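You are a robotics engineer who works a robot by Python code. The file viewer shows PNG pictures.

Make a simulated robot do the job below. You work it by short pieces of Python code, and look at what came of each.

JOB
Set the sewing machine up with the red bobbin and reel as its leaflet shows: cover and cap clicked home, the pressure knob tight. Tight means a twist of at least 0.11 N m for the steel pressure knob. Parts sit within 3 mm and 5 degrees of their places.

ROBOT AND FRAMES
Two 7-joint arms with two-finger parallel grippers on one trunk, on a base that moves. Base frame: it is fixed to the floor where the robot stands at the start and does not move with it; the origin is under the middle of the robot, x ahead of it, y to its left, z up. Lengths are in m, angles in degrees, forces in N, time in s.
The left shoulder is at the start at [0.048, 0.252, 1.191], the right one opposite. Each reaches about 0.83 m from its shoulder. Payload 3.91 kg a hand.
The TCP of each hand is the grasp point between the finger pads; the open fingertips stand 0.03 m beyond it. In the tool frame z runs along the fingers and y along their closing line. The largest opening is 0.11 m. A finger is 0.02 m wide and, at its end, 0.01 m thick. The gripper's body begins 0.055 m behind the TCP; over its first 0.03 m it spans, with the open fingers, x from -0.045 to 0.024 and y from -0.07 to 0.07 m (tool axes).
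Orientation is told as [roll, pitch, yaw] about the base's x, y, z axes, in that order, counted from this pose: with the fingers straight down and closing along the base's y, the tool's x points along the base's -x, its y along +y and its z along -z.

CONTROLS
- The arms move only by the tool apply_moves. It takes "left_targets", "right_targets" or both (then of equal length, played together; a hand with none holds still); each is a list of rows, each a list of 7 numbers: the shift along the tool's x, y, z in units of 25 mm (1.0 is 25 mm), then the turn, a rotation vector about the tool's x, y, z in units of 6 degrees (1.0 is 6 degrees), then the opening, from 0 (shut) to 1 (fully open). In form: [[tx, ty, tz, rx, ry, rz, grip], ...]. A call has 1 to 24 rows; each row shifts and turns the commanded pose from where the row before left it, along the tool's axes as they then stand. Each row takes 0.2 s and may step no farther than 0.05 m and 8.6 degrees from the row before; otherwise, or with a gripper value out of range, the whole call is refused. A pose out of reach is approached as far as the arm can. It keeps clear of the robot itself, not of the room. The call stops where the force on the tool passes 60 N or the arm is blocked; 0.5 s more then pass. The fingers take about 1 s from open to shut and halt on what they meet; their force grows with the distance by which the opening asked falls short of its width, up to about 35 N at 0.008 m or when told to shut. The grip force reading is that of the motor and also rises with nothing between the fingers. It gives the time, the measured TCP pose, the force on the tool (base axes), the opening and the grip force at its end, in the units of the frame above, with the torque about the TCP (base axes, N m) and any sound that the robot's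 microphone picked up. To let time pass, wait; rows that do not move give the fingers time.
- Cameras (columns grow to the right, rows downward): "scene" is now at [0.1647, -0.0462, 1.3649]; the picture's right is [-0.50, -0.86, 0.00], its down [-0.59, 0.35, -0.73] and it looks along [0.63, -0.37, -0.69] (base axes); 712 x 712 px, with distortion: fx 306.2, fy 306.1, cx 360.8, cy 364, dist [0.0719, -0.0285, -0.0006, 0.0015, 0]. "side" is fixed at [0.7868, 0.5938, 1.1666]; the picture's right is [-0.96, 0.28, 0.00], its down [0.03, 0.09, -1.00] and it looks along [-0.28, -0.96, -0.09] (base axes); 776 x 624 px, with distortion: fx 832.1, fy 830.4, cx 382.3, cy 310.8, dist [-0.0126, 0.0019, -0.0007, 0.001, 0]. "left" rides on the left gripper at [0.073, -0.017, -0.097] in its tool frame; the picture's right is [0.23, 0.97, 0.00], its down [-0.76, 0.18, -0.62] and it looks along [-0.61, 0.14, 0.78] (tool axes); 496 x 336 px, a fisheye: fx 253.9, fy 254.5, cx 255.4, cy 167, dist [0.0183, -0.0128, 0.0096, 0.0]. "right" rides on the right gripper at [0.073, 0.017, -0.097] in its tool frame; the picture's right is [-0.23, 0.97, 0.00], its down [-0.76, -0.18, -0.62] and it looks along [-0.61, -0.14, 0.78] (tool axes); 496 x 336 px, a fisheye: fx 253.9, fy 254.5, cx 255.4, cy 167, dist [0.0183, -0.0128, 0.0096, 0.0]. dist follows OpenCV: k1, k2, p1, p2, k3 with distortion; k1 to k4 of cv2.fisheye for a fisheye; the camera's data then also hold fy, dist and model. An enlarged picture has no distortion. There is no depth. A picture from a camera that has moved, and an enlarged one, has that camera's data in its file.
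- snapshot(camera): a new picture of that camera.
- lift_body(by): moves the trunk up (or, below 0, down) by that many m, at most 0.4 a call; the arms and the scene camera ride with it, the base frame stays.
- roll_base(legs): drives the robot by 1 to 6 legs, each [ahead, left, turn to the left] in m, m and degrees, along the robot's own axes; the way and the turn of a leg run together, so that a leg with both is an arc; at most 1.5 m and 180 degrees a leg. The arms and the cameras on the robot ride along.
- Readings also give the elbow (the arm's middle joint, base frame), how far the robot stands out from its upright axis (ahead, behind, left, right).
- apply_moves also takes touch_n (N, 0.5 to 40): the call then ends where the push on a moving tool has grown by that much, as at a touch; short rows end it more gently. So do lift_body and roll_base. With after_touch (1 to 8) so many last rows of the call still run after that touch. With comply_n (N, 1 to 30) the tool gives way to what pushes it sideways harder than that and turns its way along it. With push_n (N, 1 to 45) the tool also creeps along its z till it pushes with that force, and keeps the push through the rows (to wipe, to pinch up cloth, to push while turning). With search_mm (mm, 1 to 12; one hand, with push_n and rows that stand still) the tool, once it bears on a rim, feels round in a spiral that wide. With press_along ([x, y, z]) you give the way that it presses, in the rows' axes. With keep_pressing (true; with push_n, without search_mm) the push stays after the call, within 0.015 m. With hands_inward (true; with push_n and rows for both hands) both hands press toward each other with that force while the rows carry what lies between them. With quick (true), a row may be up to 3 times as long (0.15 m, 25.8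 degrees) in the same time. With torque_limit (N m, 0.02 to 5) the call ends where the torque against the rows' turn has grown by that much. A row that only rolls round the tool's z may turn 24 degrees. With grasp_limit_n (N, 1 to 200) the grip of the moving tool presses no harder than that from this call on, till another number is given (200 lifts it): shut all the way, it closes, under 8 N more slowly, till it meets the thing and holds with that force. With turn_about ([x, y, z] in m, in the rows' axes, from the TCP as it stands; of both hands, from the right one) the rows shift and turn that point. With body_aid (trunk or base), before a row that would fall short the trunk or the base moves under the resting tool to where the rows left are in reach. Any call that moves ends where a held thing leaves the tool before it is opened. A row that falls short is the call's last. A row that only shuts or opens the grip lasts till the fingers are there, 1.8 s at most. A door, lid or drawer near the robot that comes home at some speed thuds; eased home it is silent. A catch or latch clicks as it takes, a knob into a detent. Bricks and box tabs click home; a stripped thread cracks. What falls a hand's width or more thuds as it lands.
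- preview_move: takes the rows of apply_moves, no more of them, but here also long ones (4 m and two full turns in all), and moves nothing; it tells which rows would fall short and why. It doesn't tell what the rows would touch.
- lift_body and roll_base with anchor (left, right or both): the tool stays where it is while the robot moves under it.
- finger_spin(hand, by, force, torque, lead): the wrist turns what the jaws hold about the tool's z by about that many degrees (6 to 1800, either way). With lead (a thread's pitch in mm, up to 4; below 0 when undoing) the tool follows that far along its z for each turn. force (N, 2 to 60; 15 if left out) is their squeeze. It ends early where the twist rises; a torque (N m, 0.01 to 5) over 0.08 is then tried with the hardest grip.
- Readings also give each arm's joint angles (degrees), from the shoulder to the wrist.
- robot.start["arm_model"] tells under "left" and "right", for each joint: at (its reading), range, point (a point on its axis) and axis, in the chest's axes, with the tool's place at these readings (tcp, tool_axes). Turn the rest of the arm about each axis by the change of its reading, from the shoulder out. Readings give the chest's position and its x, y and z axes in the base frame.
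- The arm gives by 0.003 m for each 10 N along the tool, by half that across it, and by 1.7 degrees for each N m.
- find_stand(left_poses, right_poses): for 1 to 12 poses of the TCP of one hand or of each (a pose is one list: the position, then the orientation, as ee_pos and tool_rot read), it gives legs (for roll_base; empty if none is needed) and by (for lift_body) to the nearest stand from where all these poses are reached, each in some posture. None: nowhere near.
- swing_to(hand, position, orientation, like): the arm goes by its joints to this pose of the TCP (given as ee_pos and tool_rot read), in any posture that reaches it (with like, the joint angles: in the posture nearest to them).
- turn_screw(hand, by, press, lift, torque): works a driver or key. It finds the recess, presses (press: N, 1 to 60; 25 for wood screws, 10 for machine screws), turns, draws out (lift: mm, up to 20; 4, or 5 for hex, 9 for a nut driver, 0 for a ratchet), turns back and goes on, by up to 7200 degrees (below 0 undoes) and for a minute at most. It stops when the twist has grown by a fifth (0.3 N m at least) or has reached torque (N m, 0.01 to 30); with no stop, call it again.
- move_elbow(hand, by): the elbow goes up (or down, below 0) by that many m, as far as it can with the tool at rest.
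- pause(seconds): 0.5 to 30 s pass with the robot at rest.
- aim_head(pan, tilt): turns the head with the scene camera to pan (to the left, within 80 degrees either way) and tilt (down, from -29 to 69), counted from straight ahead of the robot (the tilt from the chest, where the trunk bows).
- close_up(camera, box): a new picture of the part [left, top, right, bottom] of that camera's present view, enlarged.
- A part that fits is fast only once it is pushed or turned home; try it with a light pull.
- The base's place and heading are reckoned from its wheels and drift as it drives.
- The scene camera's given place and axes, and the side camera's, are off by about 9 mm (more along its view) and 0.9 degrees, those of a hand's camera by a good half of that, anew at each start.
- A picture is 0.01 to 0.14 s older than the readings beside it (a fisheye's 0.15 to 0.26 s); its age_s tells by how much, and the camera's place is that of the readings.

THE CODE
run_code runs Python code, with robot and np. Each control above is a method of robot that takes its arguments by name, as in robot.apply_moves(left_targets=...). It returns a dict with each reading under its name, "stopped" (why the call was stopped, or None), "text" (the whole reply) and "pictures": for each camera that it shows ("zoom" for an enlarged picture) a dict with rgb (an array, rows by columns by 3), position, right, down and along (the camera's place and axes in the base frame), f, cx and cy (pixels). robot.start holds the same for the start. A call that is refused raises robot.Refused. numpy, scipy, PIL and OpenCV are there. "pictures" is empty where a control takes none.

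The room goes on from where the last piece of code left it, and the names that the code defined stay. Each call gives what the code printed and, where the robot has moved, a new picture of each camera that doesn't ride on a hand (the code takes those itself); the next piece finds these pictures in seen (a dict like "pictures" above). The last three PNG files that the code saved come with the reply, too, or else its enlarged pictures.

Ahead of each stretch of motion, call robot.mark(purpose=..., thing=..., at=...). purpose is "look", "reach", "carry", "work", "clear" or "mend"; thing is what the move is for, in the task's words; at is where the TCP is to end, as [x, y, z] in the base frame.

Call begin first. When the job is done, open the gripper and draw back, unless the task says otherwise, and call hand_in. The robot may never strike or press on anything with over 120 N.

Request:
begin()

```text
The code runs in /workdir/runs/start0.
time_s: 0.0
left_ee_pos: [0.4312, -0.0159, 1.2422]
left_tool_rot: [0.0, 0.0, 0.1]
left_force: [-0.7, 0.0, -1.2]
left_ft_torque: [0.0, 0.0, -0.01]
left_grip_width: 0.1099
left_gripper_force: 0.1
left_joint angles: [138.1, 7.7, -83.3, 80.7, -64.3, 103.6, -102.2]
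left_elbow: [0.3466, 0.2657, 1.3443]
right_ee_pos: [0.2825, -0.4115, 1.1656]
right_tool_rot: [0.0, 0.0, 0.0]
right_force: [-0.1, -0.5, -0.5]
right_ft_torque: [0.03, 0.0, 0.0]
right_grip_width: 0.11
right_gripper_force: 0.1
right_joint angles: [40.7, 140.0, -14.8, 129.5, 134.8, -71.0, 15.8]
right_elbow: [-0.0091, -0.472, 1.4352]
trunk travel left (down, up): [-0.449, 0.066]
robot x, y, heading: [-0.0013, -0.0004, 0.0]
stands out: [0.477, 0.28, 0.332, 0.547]
chest position: [0.0293, 0.0006, 1.1977]
chest axes: [[0.9347, 0.0, -0.3554], [0.0, 1.0, 0.0], [0.3554, 0.0, 0.9347]]
head pan, tilt: [-30.2, 43.4]
at 0 s; pictures: scene, side
```

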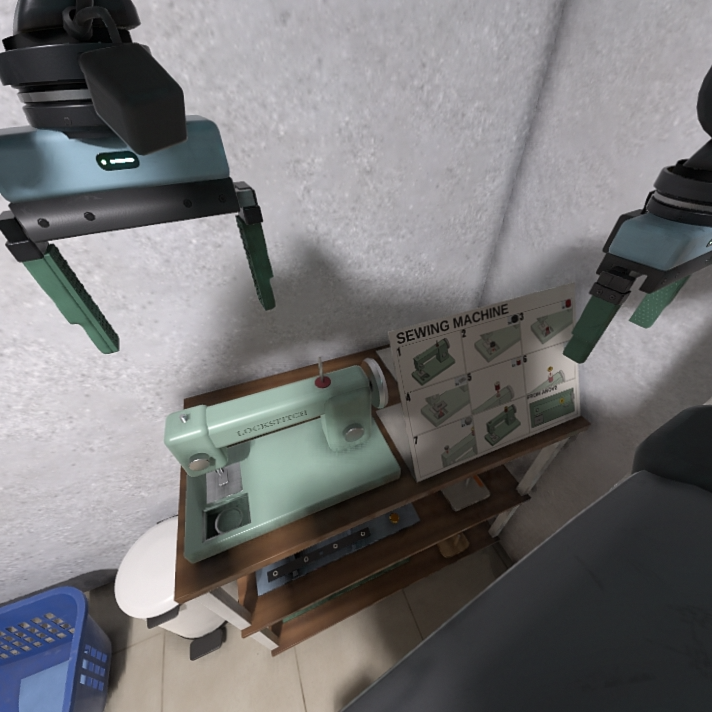

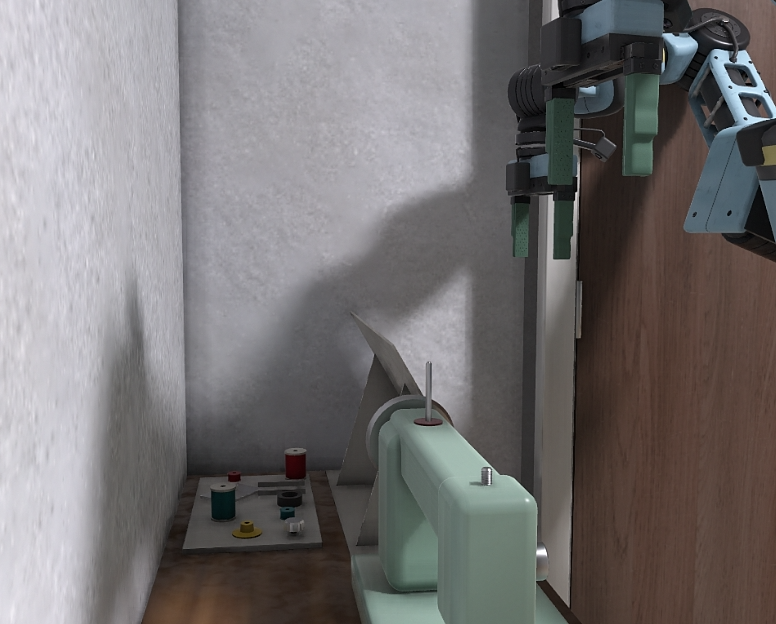

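```python
from PIL import Image
def save(p,name):
    Image.fromarray(p['rgb']).save(name)
r=robot.close_up(camera='scene',box=[380,280,600,500]); save(r['pictures']['zoom'],'a.png'); print(r['pictures']['zoom']['rgb'].shape)
r=robot.close_up(camera='side',box=[170,430,340,570]); save(r['pictures']['zoom'],'b.png')
r=robot.close_up(camera='scene',box=[150,340,410,600]); save(r['pictures']['zoom'],'c.png')
print(r['text']); print(robot.start.keys()); print(robot.start['arm_model'])
```

```text
(712, 712, 3)
2.79 times; it has an f, cx and cy of its own
dict_keys(['stopped', 'text', 'time_s', 'left_ee_pos', 'left_tool_rot', 'left_force', 'left_ft_torque', 'left_grip_width', 'left_gripper_force', 'left_joint angles', 'left_elbow', 'right_ee_pos', 'right_tool_rot', 'right_force', 'right_ft_torque', 'right_grip_width', 'right_gripper_force', 'right_joint angles', 'right_elbow', 'trunk travel left (down, up)', 'robot x, y, heading', 'stands out', 'chest position', 'chest axes', 'head pan, tilt', 'pictures', 'arm_model'])
{'left': {'at': [138.11, 7.72, -83.34, 80.74, -64.27, 103.58, -102.2], 'range': [[-66.0, 170.0], [-23.0, 147.0], [-147.0, 147.0], [2.0, 144.0], [-164.0, 164.0], [-115.0, 115.0], [-172.0, 172.0]], 'point': [[0.02, 0.182, 0.0], [0.02, 0.252, 0.0], [0.0861, 0.2654, 0.0736], [0.2403, 0.2672, 0.2508], [0.2706, 0.1826, 0.3006], [0.2934, -0.0158, 0.3618], [0.313, -0.0159, 0.3104]], 'axis': [[0.0, -1.0, 0.0], [-0.7444, 0.0, 0.6678], [-0.6617, -0.1344, -0.7376], [0.7498, -0.1149, -0.6516], [-0.1092, 0.9498, -0.2932], [0.9134, 0.2123, 0.3473], [-0.3555, 0.0003, 0.9347]], 'slides': [False, False, False, False, False, False, False], 'tcp': [0.361, -0.0159, 0.1842], 'tool_axes': [[-0.9347, -0.0009, -0.3555], [-0.0007, 1.0, -0.0007], [0.3555, -0.0003, -0.9347]]}, 'right':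 {'at': [40.66, 140.04, -14.83, 129.54, 134.79, -71.05, 15.79], 'range': [[-66.0, 170.0], [-23.0, 147.0], [-147.0, 147.0], [2.0, 144.0], [-164.0, 164.0], [-115.0, 115.0], [-172.0, 172.0]], 'point': [[0.02, -0.182, 0.0], [0.02, -0.252, 0.0], [-0.0299, -0.3161, 0.058], [-0.121, -0.4716, 0.2087], [-0.0215, -0.4649, 0.2337], [0.1803, -0.4111, 0.2377], [0.1998, -0.4111, 0.1863]], 'axis': [[0.0, -1.0, 0.0], [-0.7586, 0.0, -0.6516], [-0.4994, -0.6423, 0.5814], [-0.2105, 0.741, 0.6377], [0.966, 0.2577, 0.0194], [0.2547, -0.9621, 0.0971], [0.3551, -0.0004, -0.9348]], 'slides': [False, False, False, False, False, False, False], 'tcp': [0.2477, -0.4112, 0.0601], 'tool_axes': [[-0.9348, -0.0004, -0.3551], [-0.0003, 1.0, -0.0005], [0.3551, -0.0004, -0.9348]]}}
at 0 s; pictures: a.png, b.png, c.png
```

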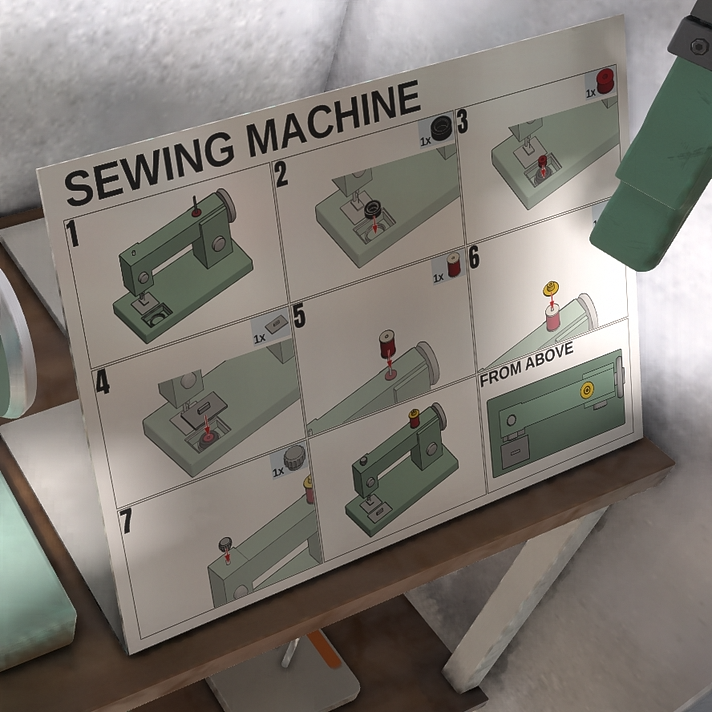

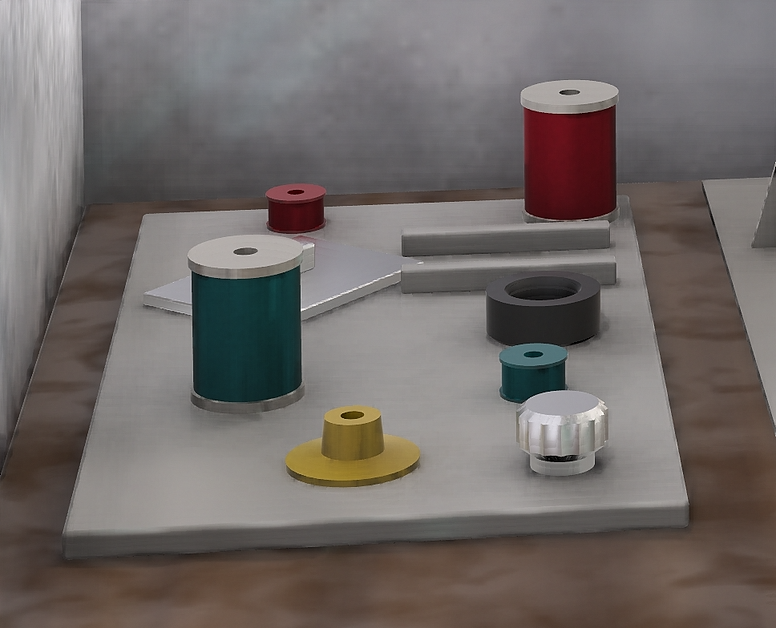

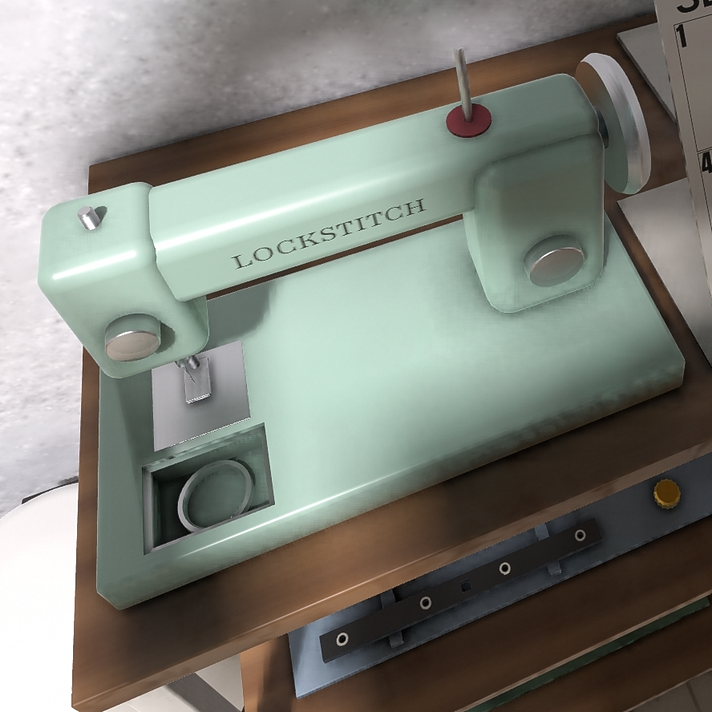

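```python
r=robot.close_up(camera='scene',box=[460,295,580,375]); save(r['pictures']['zoom'],'a.png')
r=robot.close_up(camera='scene',box=[400,365,490,480]); save(r['pictures']['zoom'],'b.png')
r=robot.close_up(camera='scene',box=[470,350,590,450]); save(r['pictures']['zoom'],'c.png')
```

```text
at 0 s; pictures: a.png, b.png, c.png
```

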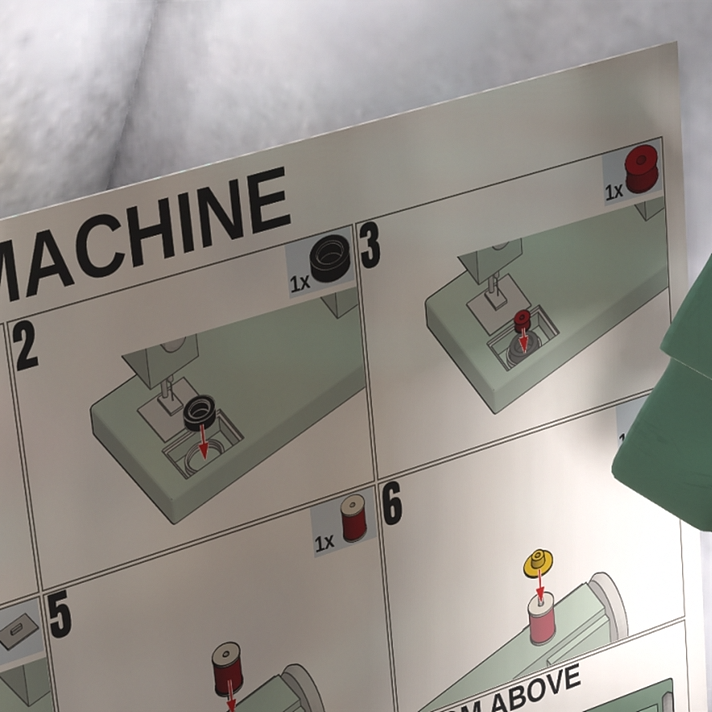

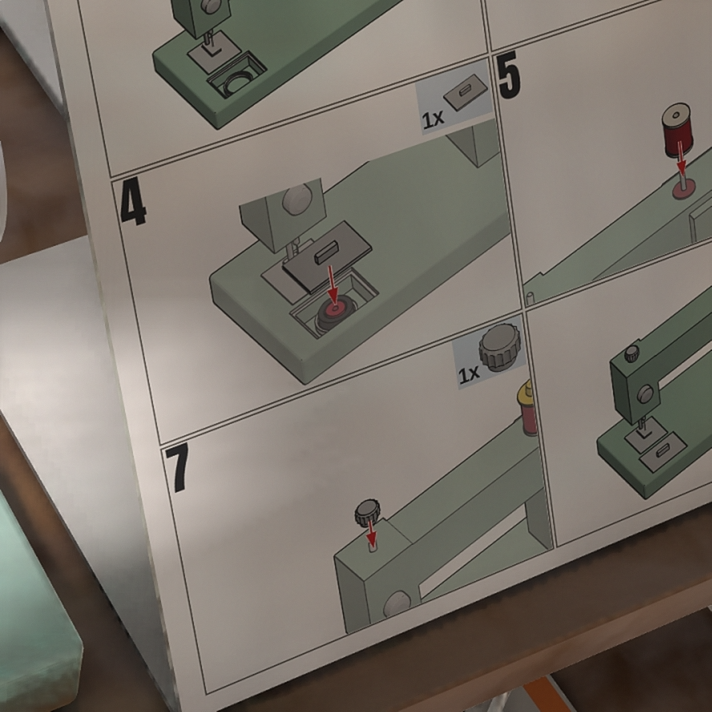

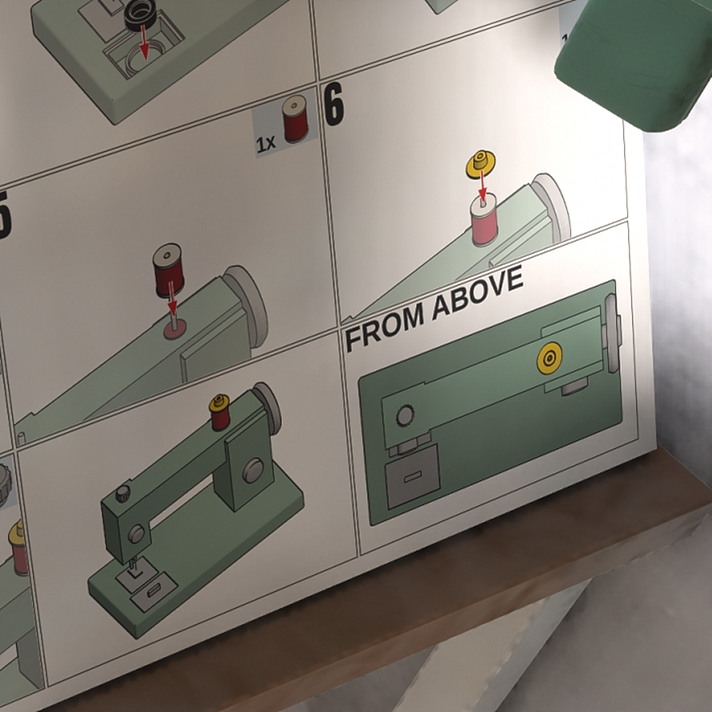

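```python
import cv2, pickle
from scipy.spatial.transform import Rotation as Rot
for k,p in robot.start['pictures'].items():
    print(k,{a:(b if a!='rgb' else b.shape) for a,b in p.items()})
L0=robot.snapshot(camera='left'); R0=robot.snapshot(camera='right')
print(L0['text'])
for r in (L0,R0):
  for k,p in r['pictures'].items():
    print(k,{a:(b if a!='rgb' else b.shape) for a,b in p.items()})
    Image.fromarray(p['rgb']).resize((992,672),Image.LANCZOS).save(k+'.png')
```

```text
scene {'position': array([ 0.1647, -0.0462,  1.3649]), 'right': array([-0.5025, -0.8646,  0.    ]), 'down': array([-0.5939,  0.3451, -0.7268]), 'along': array([ 0.6284, -0.3652, -0.6869]), 'f': 306.2, 'cx': 360.8, 'cy': 364.0, 'fy': 306.1, 'dist': array([ 0.0719, -0.0285, -0.0006,  0.0015,  0.    ]), 'model': 'radial', 'age_s': 0.025, 'rgb': (712, 712, 3)}
right {'position': array([ 0.2093, -0.3933,  1.2629]), 'right': array([ 2.285e-01,  9.735e-01, -7.000e-04]), 'down': array([ 0.761 , -0.1781,  0.6238]), 'along': array([ 0.6072, -0.143 , -0.7816]), 'f': 253.9, 'cx': 255.4, 'cy': 167.0, 'fy': 254.5, 'dist': array([ 0.0183, -0.0128,  0.0096,  0.    ]), 'model': 'fisheye', 'age_s': 0.186, 'rgb': (336, 496, 3)}
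left {'position': array([ 0.3603, -0.0318,  1.3389]), 'right': array([-2.276e-01,  9.737e-01, -4.000e-04]), 'down': array([0.762 , 0.1783, 0.6225]), 'along': array([ 0.6063,  0.1414, -0.7826]), 'f': 253.9, 'cx': 255.4, 'cy': 167.0, 'fy': 254.5, 'dist': array([ 0.0183, -0.0128,  0.0096,  0.    ]), 'model': 'fisheye', 'age_s': 0.206, 'rgb': (336, 496, 3)}
side {'position': array([0.7868, 0.5938, 1.1666]), 'right': array([-0.9608,  0.2772,  0.    ]), 'down': array([ 0.0261,  0.0906, -0.9955]), 'along': array([-0.2759, -0.9565, -0.0943]), 'f': 832.1, 'cx': 382.3, 'cy': 310.8, 'fy': 830.4, 'dist': array([-0.0126,  0.0019, -0.0007,  0.001 ,  0.    ]), 'model': 'radial', 'age_s': 0.063, 'rgb': (624, 776, 3)}
taken
left {'position': array([ 0.3603, -0.0318,  1.3389]), 'right': array([-2.276e-01,  9.737e-01, -4.000e-04]), 'down': array([0.762 , 0.1783, 0.6225]), 'along': array([ 0.6063,  0.1414, -0.7826]), 'f': 253.9, 'cx': 255.4, 'cy': 167.0, 'fy': 254.5, 'dist': array([ 0.0183, -0.0128,  0.0096,  0.    ]), 'model': 'fisheye', 'age_s': 0.206, 'rgb': (336, 496, 3)}
right {'position': array([ 0.2093, -0.3933,  1.2629]), 'right': array([ 2.285e-01,  9.735e-01, -7.000e-04]), 'down': array([ 0.761 , -0.1781,  0.6238]), 'along': array([ 0.6072, -0.143 , -0.7816]), 'f': 253.9, 'cx': 255.4, 'cy': 167.0, 'fy': 254.5, 'dist': array([ 0.0183, -0.0128,  0.0096,  0.    ]), 'model': 'fisheye', 'age_s': 0.186, 'rgb': (336, 496, 3)}
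at 0 s; pictures: left.png, right.png
```

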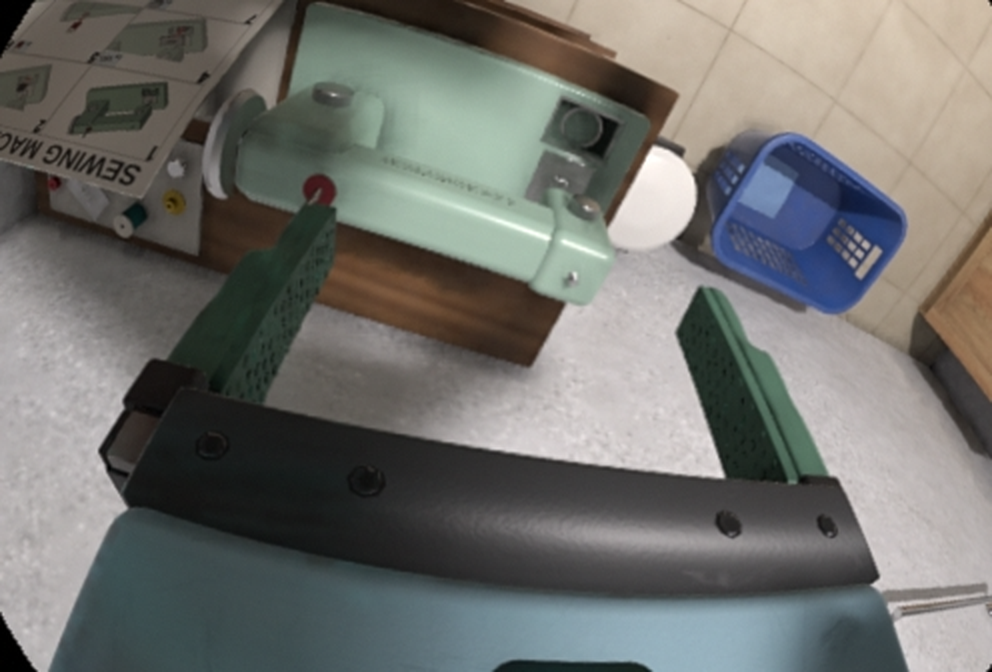

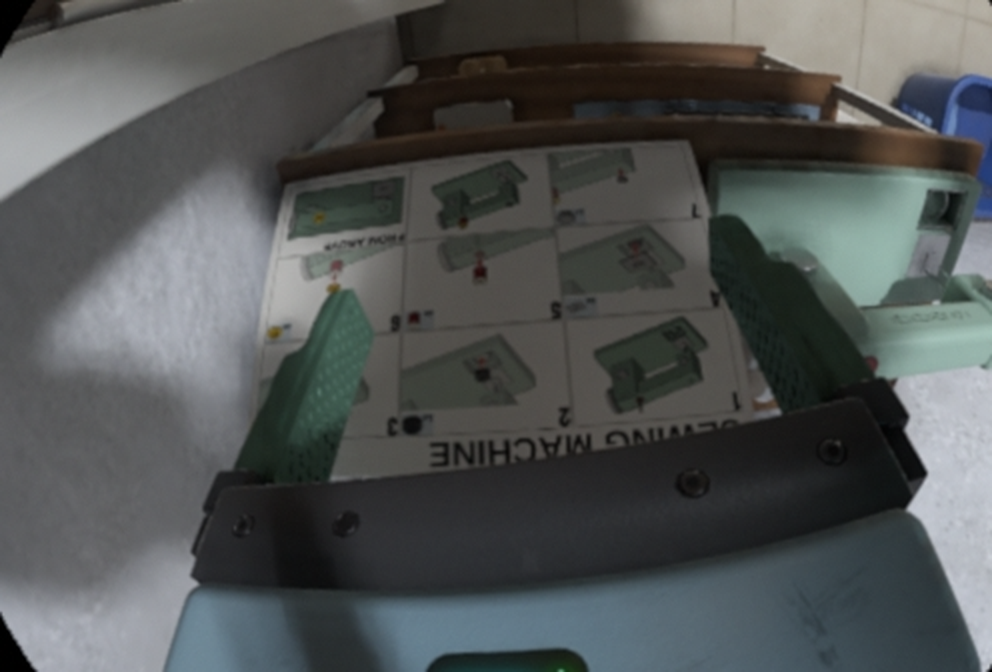

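```python
def K(p): return np.array([[p['f'],0,p['cx']],[0,p.get('fy',p['f']),p['cy']],[0,0,1.]])
def camR(p):
    M=np.stack([p['right'],p['down'],p['along']],1).astype(float)
    U,S,Vt=np.linalg.svd(M); return U@Vt
def ray(p,uv):
    pts=np.array(uv,float).reshape(-1,1,2)
    d=p.get('dist',None)
    if d is None: n=np.stack([(pts[:,0,0]-p['cx'])/p['f'],(pts[:,0,1]-p['cy'])/p.get('fy',p['f'])],1)
    elif p.get('model')=='fisheye': n=cv2.fisheye.undistortPoints(pts,K(p),np.array(d,float)).reshape(-1,2)
    else: n=cv2.undistortPointsIter(pts,K(p),np.array(d,float),None,None,(3,100,1e-10)).reshape(-1,2)
    v=np.c_[n,np.ones(len(n))]@camR(p).T
    v/=np.linalg.norm(v,axis=1,keepdims=True)
    return v[0] if np.ndim(uv)==1 else v
def proj(p,X):
    X1=np.atleast_2d(X).astype(float); c=(X1-p['position'])@camR(p)
    d=p.get('dist',None)
    if d is None: o=np.stack([c[:,0]/c[:,2]*p['f']+p['cx'],c[:,1]/c[:,2]*p.get('fy',p['f'])+p['cy']],1)
    elif p.get('model')=='fisheye': o=cv2.fisheye.projectPoints(c.reshape(-1,1,3),np.zeros(3),np.zeros(3),K(p),np.array(d,float))[0].reshape(-1,2)
    else: o=cv2.projectPoints(c,np.zeros(3),np.zeros(3),K(p),np.array(d,float))[0].reshape(-1,2)
    return o[0] if np.ndim(X)==1 else o
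def tri(obs):
    A=np.zeros((3,3));b=np.zeros(3)
    for p,uv in obs:
        d=ray(p,uv);M=np.eye(3)-np.outer(d,d);A+=M;b+=M@p['position']
    X=np.linalg.solve(A,b)
    e=[np.linalg.norm(np.cross(X-p['position'],ray(p,uv)))*1000 for p,uv in obs]
    return X,np.round(e,1)
def onz(p,uv,z):
    d=ray(p,uv); 
    if d.ndim==1: return p['position']+d*(z-p['position'][2])/d[2]
    return p['position']+d*((z-p['position'][2])/d[:,2])[:,None]
def zoom(cam,box,name=None):
    p=robot.close_up(camera=cam,box=[int(b) for b in box])['pictures']['zoom']
    if name: save(p,name)
    return p
np.set_printoptions(precision=4,suppress=True,linewidth=160)
S0=robot.start['pictures']['scene']; D0=robot.start['pictures']['side']; LL0=L0['pictures']['left']; RR0=R0['pictures']['right']
zs=zoom('scene',[150,340,410,600]); zd=zoom('side',[330,300,580,560],'a.png'); zl=zoom('left',[100,0,340,180],'b.png'); zl2=zoom('left',[0,40,130,140],'c.png')
print({a:(b if a!='rgb' else b.shape) for a,b in zd.items()})
print({a:(b if a!='rgb' else b.shape) for a,b in zl.items()})
```

```text
{'position': array([0.7868, 0.5938, 1.1666]), 'right': array([-0.9608,  0.2772,  0.    ]), 'down': array([ 0.0261,  0.0906, -0.9955]), 'along': array([-0.2759, -0.9565, -0.0943]), 'f': 2003.7, 'cx': 212.8, 'cy': 26.0, 'age_s': 0.063, 'rgb': (628, 776, 3)}
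{'position': array([ 0.3603, -0.0318,  1.3389]), 'right': array([-0.2276,  0.9737, -0.0004]), 'down': array([0.762 , 0.1783, 0.6225]), 'along': array([ 0.6063,  0.1414, -0.7826]), 'f': 399.0, 'cx': 333.9, 'cy': 415.4, 'age_s': 0.206, 'rgb': (496, 496, 3)}
at 0 s; pictures: a.png, b.png, c.png
```

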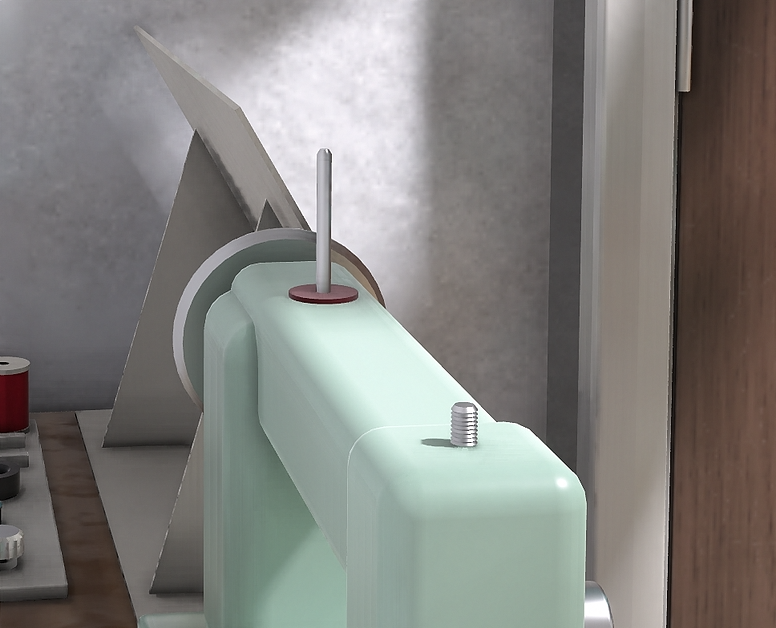

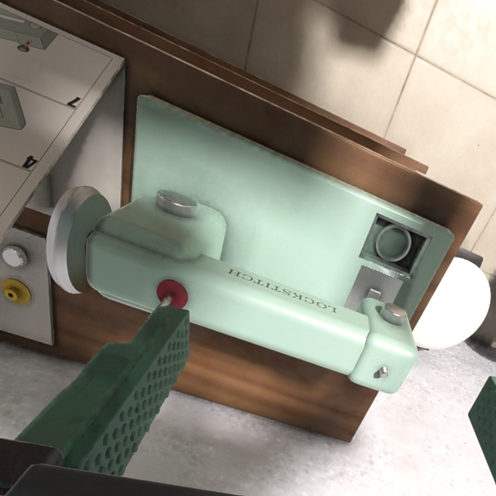

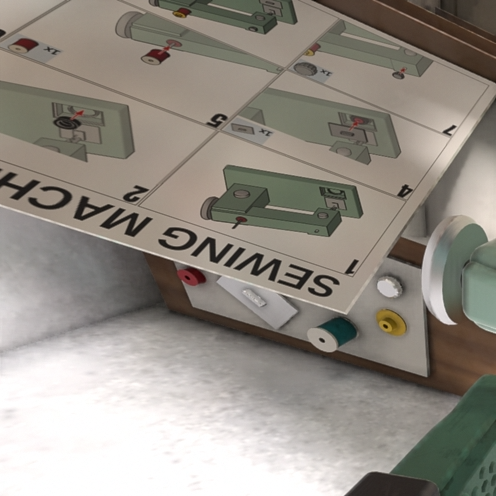

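```python
zp=zoom('side',[170,430,340,570]); zf=zoom('scene',[380,280,600,500])
print('pin top',tri([(zs,(460,50)),(zd,(324.5,150))]))
print('pin base',tri([(zs,(468,120)),(zd,(323.5,292)),(zl,(172,293))]))
print('stud top',tri([(zs,(85,213)),(zd,(464,404)),(zl,(383,376))]))
print('stud base',tri([(zs,(94,224)),(zd,(464,443))]))
print('ring',tri([(zs,(214,496)),(zl,(393,241))]))
print('knob',tri([(zp,(562,402)),(zl2,(388,287))]))
print('cap',tri([(zp,(352,414)),(zl2,(387,325))]))
print('teal reel top',tri([(zp,(245,251)),(zl2,(322,340))]))
print('red bob',tri([(zp,(296,192)),(zl2,(187,276))]))
print('leaflet TL',tri([(zf,(36,168)),(zd,(241,108)),(zl2,(349,313))]))
print('leaflet TR',tri([(zf,(624,15)),(zd,(138,27))]))
print('leaflet BL',tri([(zf,(130,654)),(zl,(126,58))]))
print('mat corner',tri([(zp,(63,535)),(zl2,(427,377))]))
print('table corner',tri([(S0,(176,601)),(LL0,(339,47))]))
print('table corner',tri([(S0,(184,399)),(LL0,(266,183))]))
```

```text
pin top (array([ 0.5159, -0.1738,  1.0366]), array([2.6, 2.6]))
pin base (array([ 0.5231, -0.1595,  0.9793]), array([15.9,  3.6, 16.4]))
stud top (array([0.5531, 0.0531, 0.9961]), array([16.2,  1.8, 15.7]))
stud base (array([0.5451, 0.0393, 0.9801]), array([1.9, 1.9]))
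ring (array([0.4952, 0.072 , 0.7344]), array([15., 15.]))
knob (array([ 0.6127, -0.4002,  0.8087]), array([2.2, 2.2]))
cap (array([ 0.669 , -0.417 ,  0.8051]), array([2.1, 2.1]))
teal reel top (array([ 0.6926, -0.4837,  0.8343]), array([1.1, 1.1]))
red bob (array([ 0.6598, -0.651 ,  0.801 ]), array([2.3, 2.3]))
leaflet TL (array([ 0.5205, -0.2896,  1.0373]), array([15.8,  4.2, 17.5]))
leaflet TR (array([ 0.4569, -0.7327,  1.0357]), array([0.9, 0.9]))
leaflet BL (array([ 0.3802, -0.3023,  0.6923]), array([15.7, 15.7]))
mat corner (array([ 0.7502, -0.3883,  0.7909]), array([0.7, 0.7]))
table corner (array([0.4257, 0.1828, 0.7056]), array([16.1, 16.1]))
table corner (array([0.8889, 0.1106, 0.718 ]), array([19., 19.]))
at 0 s; pictures: 014_zoom.png, 015_zoom.png
```

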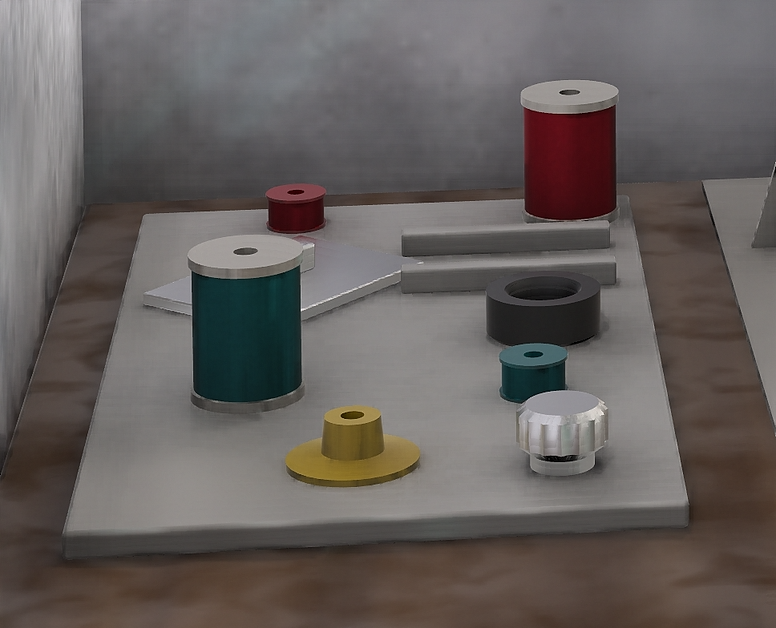

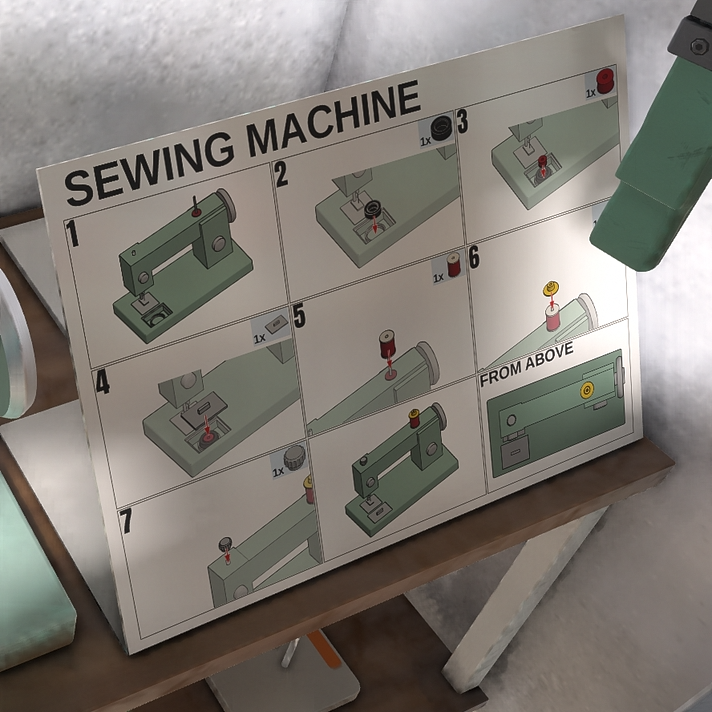

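```python
z1=zoom('scene',[230,450,560,712],'a.png'); z2=zoom('side',[490,0,776,280],'b.png'); z3=zoom('scene',[0,0,360,380],'c.png')
print(robot.find_stand(right_poses=[[0.59,-0.53,0.825,0,0,-8],[0.66,-0.65,0.825,0,0,-8],[0.56,-0.64,0.84,0,0,-8],[0.669,-0.417,0.825,0,0,-8],[0.47,0.04,0.84,0,0,-8]]))
print(robot.find_stand(right_poses=[[0.59,-0.53,0.825,0,0,-8]]))
```

```text
{'stopped': None, 'text': 'legs: [[0.075, -0.075, 0.0]]\nby: -0.3', 'legs': [[0.075, -0.075, 0.0]], 'by': -0.3, 'pictures': {}}
{'stopped': None, 'text': 'legs: [[0.075, -0.075, 0.0]]\nby: -0.1', 'legs': [[0.075, -0.075, 0.0]], 'by': -0.1, 'pictures': {}}
at 0 s; pictures: scene, side, a.png, b.png, c.png
```

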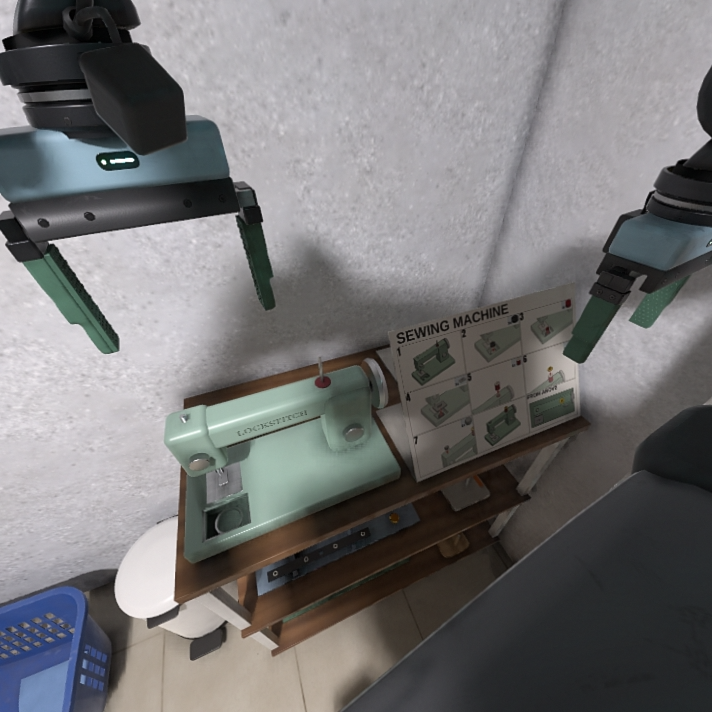

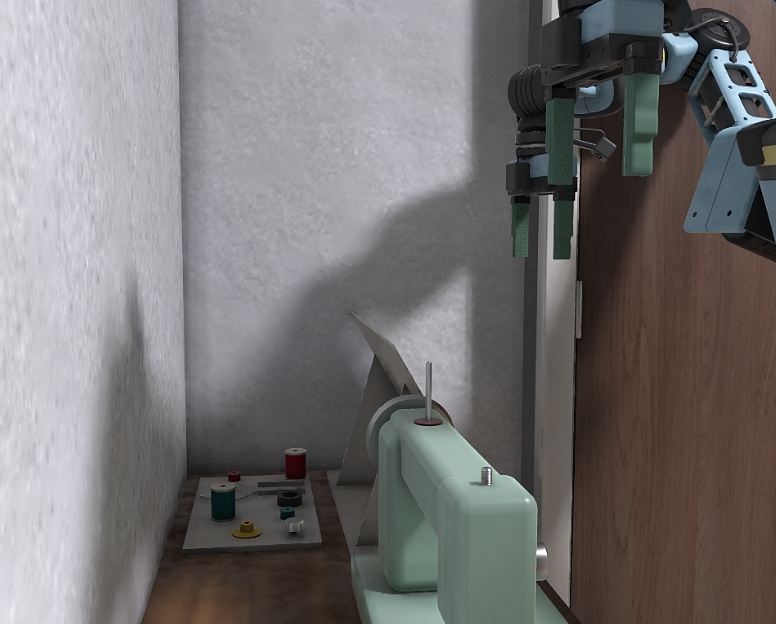

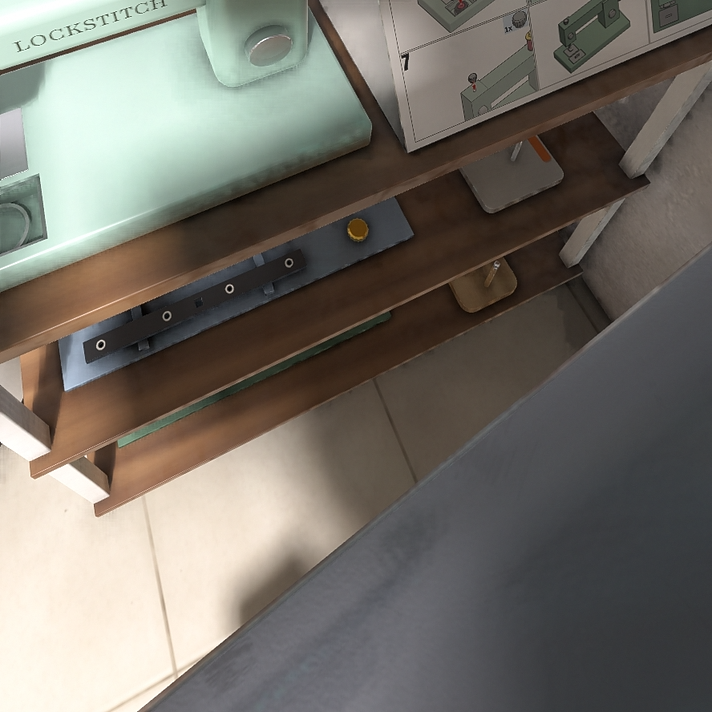

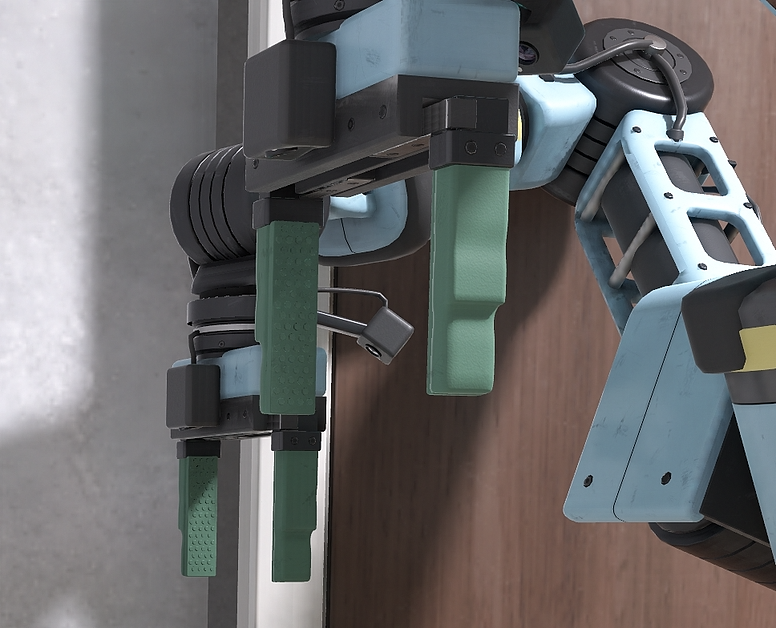

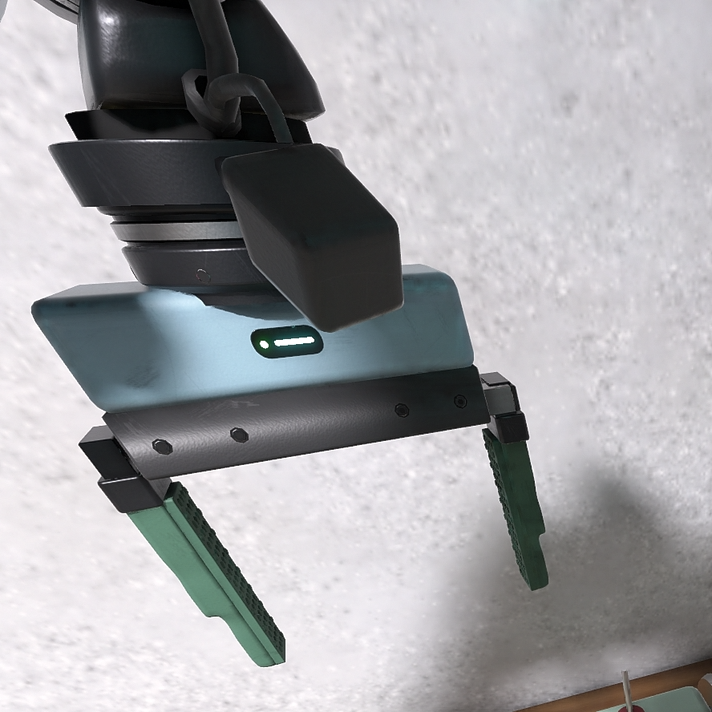

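```python
from PIL import ImageDraw
R_0=np.diag([-1.,1,-1])
def toolR(rpy): return Rot.from_euler('xyz',rpy,degrees=True).as_matrix()@R_0
def rpy_of(R): return Rot.from_matrix(R@R_0.T).as_euler('xyz',degrees=True)
st=robot.start
def tpose(s,h): return np.array(s[h+'_ee_pos'],float),toolR(s[h+'_tool_rot'])
def tips(s,h):
    p,R=tpose(s,h); w=s[h+'_grip_width']/2
    return [np.array([p+R@np.array([x,sg*(w+y),0.03]) for x,y in [(-.01,0),(.01,0),(.01,.01),(-.01,.01)]]) for sg in (1,-1)]
def draw(p,polys=(),pts=(),name='a.png',scale=1,cam=None,closed=True):
    im=Image.fromarray(p['rgb']); 
    if scale!=1: im=im.resize((int(im.width*scale),int(im.height*scale)),Image.LANCZOS)
    d=ImageDraw.Draw(im); c=cam or p
    for P in polys:
        q=(proj(c,P)+.5)*scale-.5; q=[tuple(a) for a in q]; d.line(q+(q[:1] if closed else []),fill=(255,0,255))
    for P in pts:
        u,v=(proj(c,np.array(P))+.5)*scale-.5; d.line([(u-5,v),(u+5,v)],fill=(0,255,255)); d.line([(u,v-5),(u,v+5)],fill=(0,255,255))
    if name: im.save(name)
    return im
za=zoom('scene',[80,240,300,380]); zb=zoom('scene',[545,265,675,385]); 
draw(za,tips(st,'left'),name='a.png'); draw(zb,tips(st,'right'),name='b.png'); draw(z2,tips(st,'left')+tips(st,'right'),name='c.png')
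```

```text
at 0 s; pictures: a.png, b.png, c.png
```

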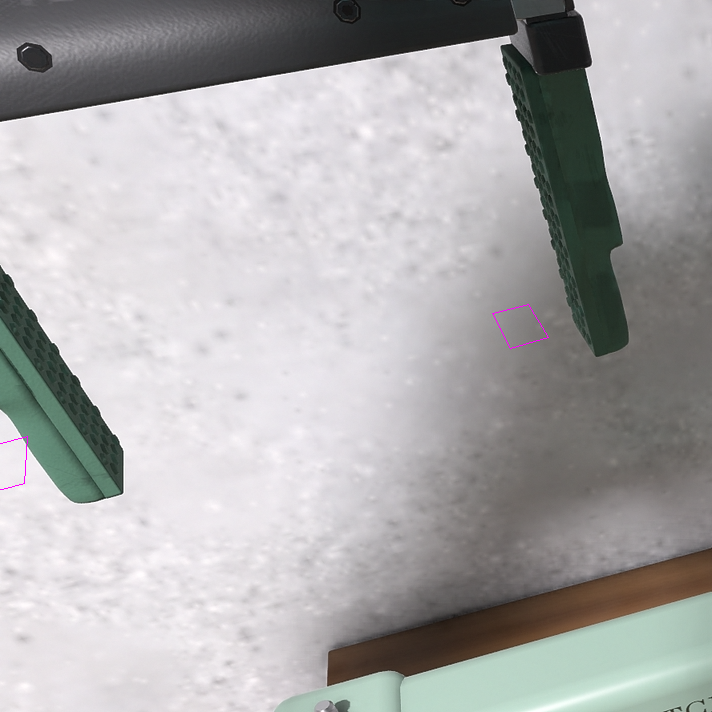

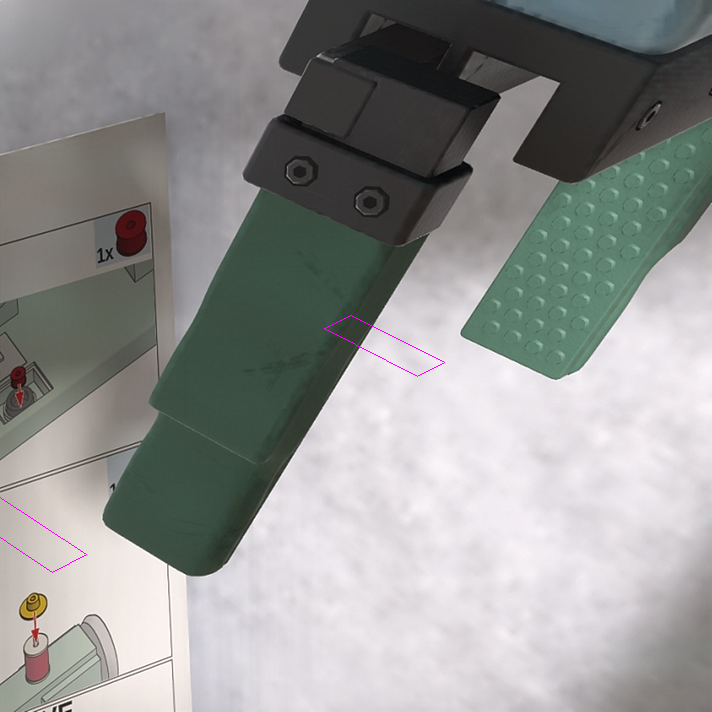

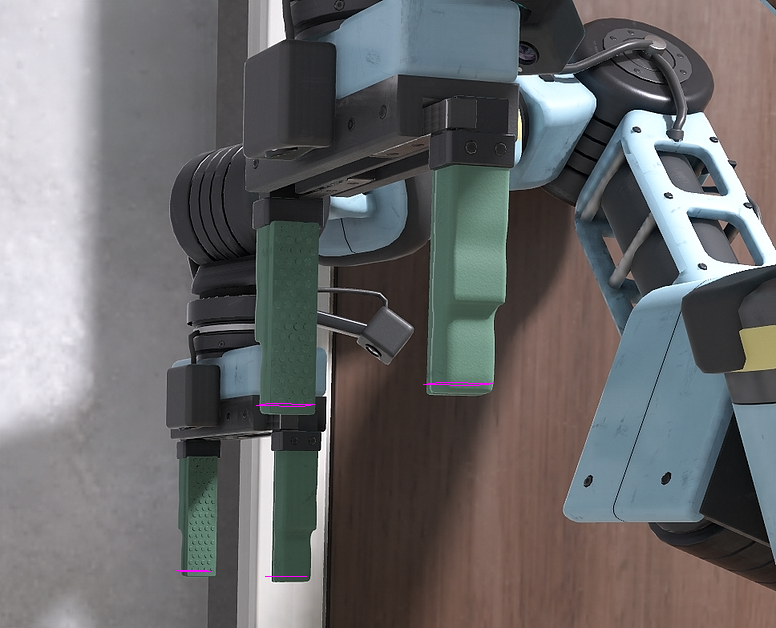

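```python
zrl=zoom('right',[130,85,400,220]); zll=zoom('left',[120,80,390,220])
draw(zrl,tips(st,'right'),name='a.png',scale=2); draw(zll,tips(st,'left'),name='b.png',scale=2)
```

```text
at 0 s; pictures: a.png, b.png
```

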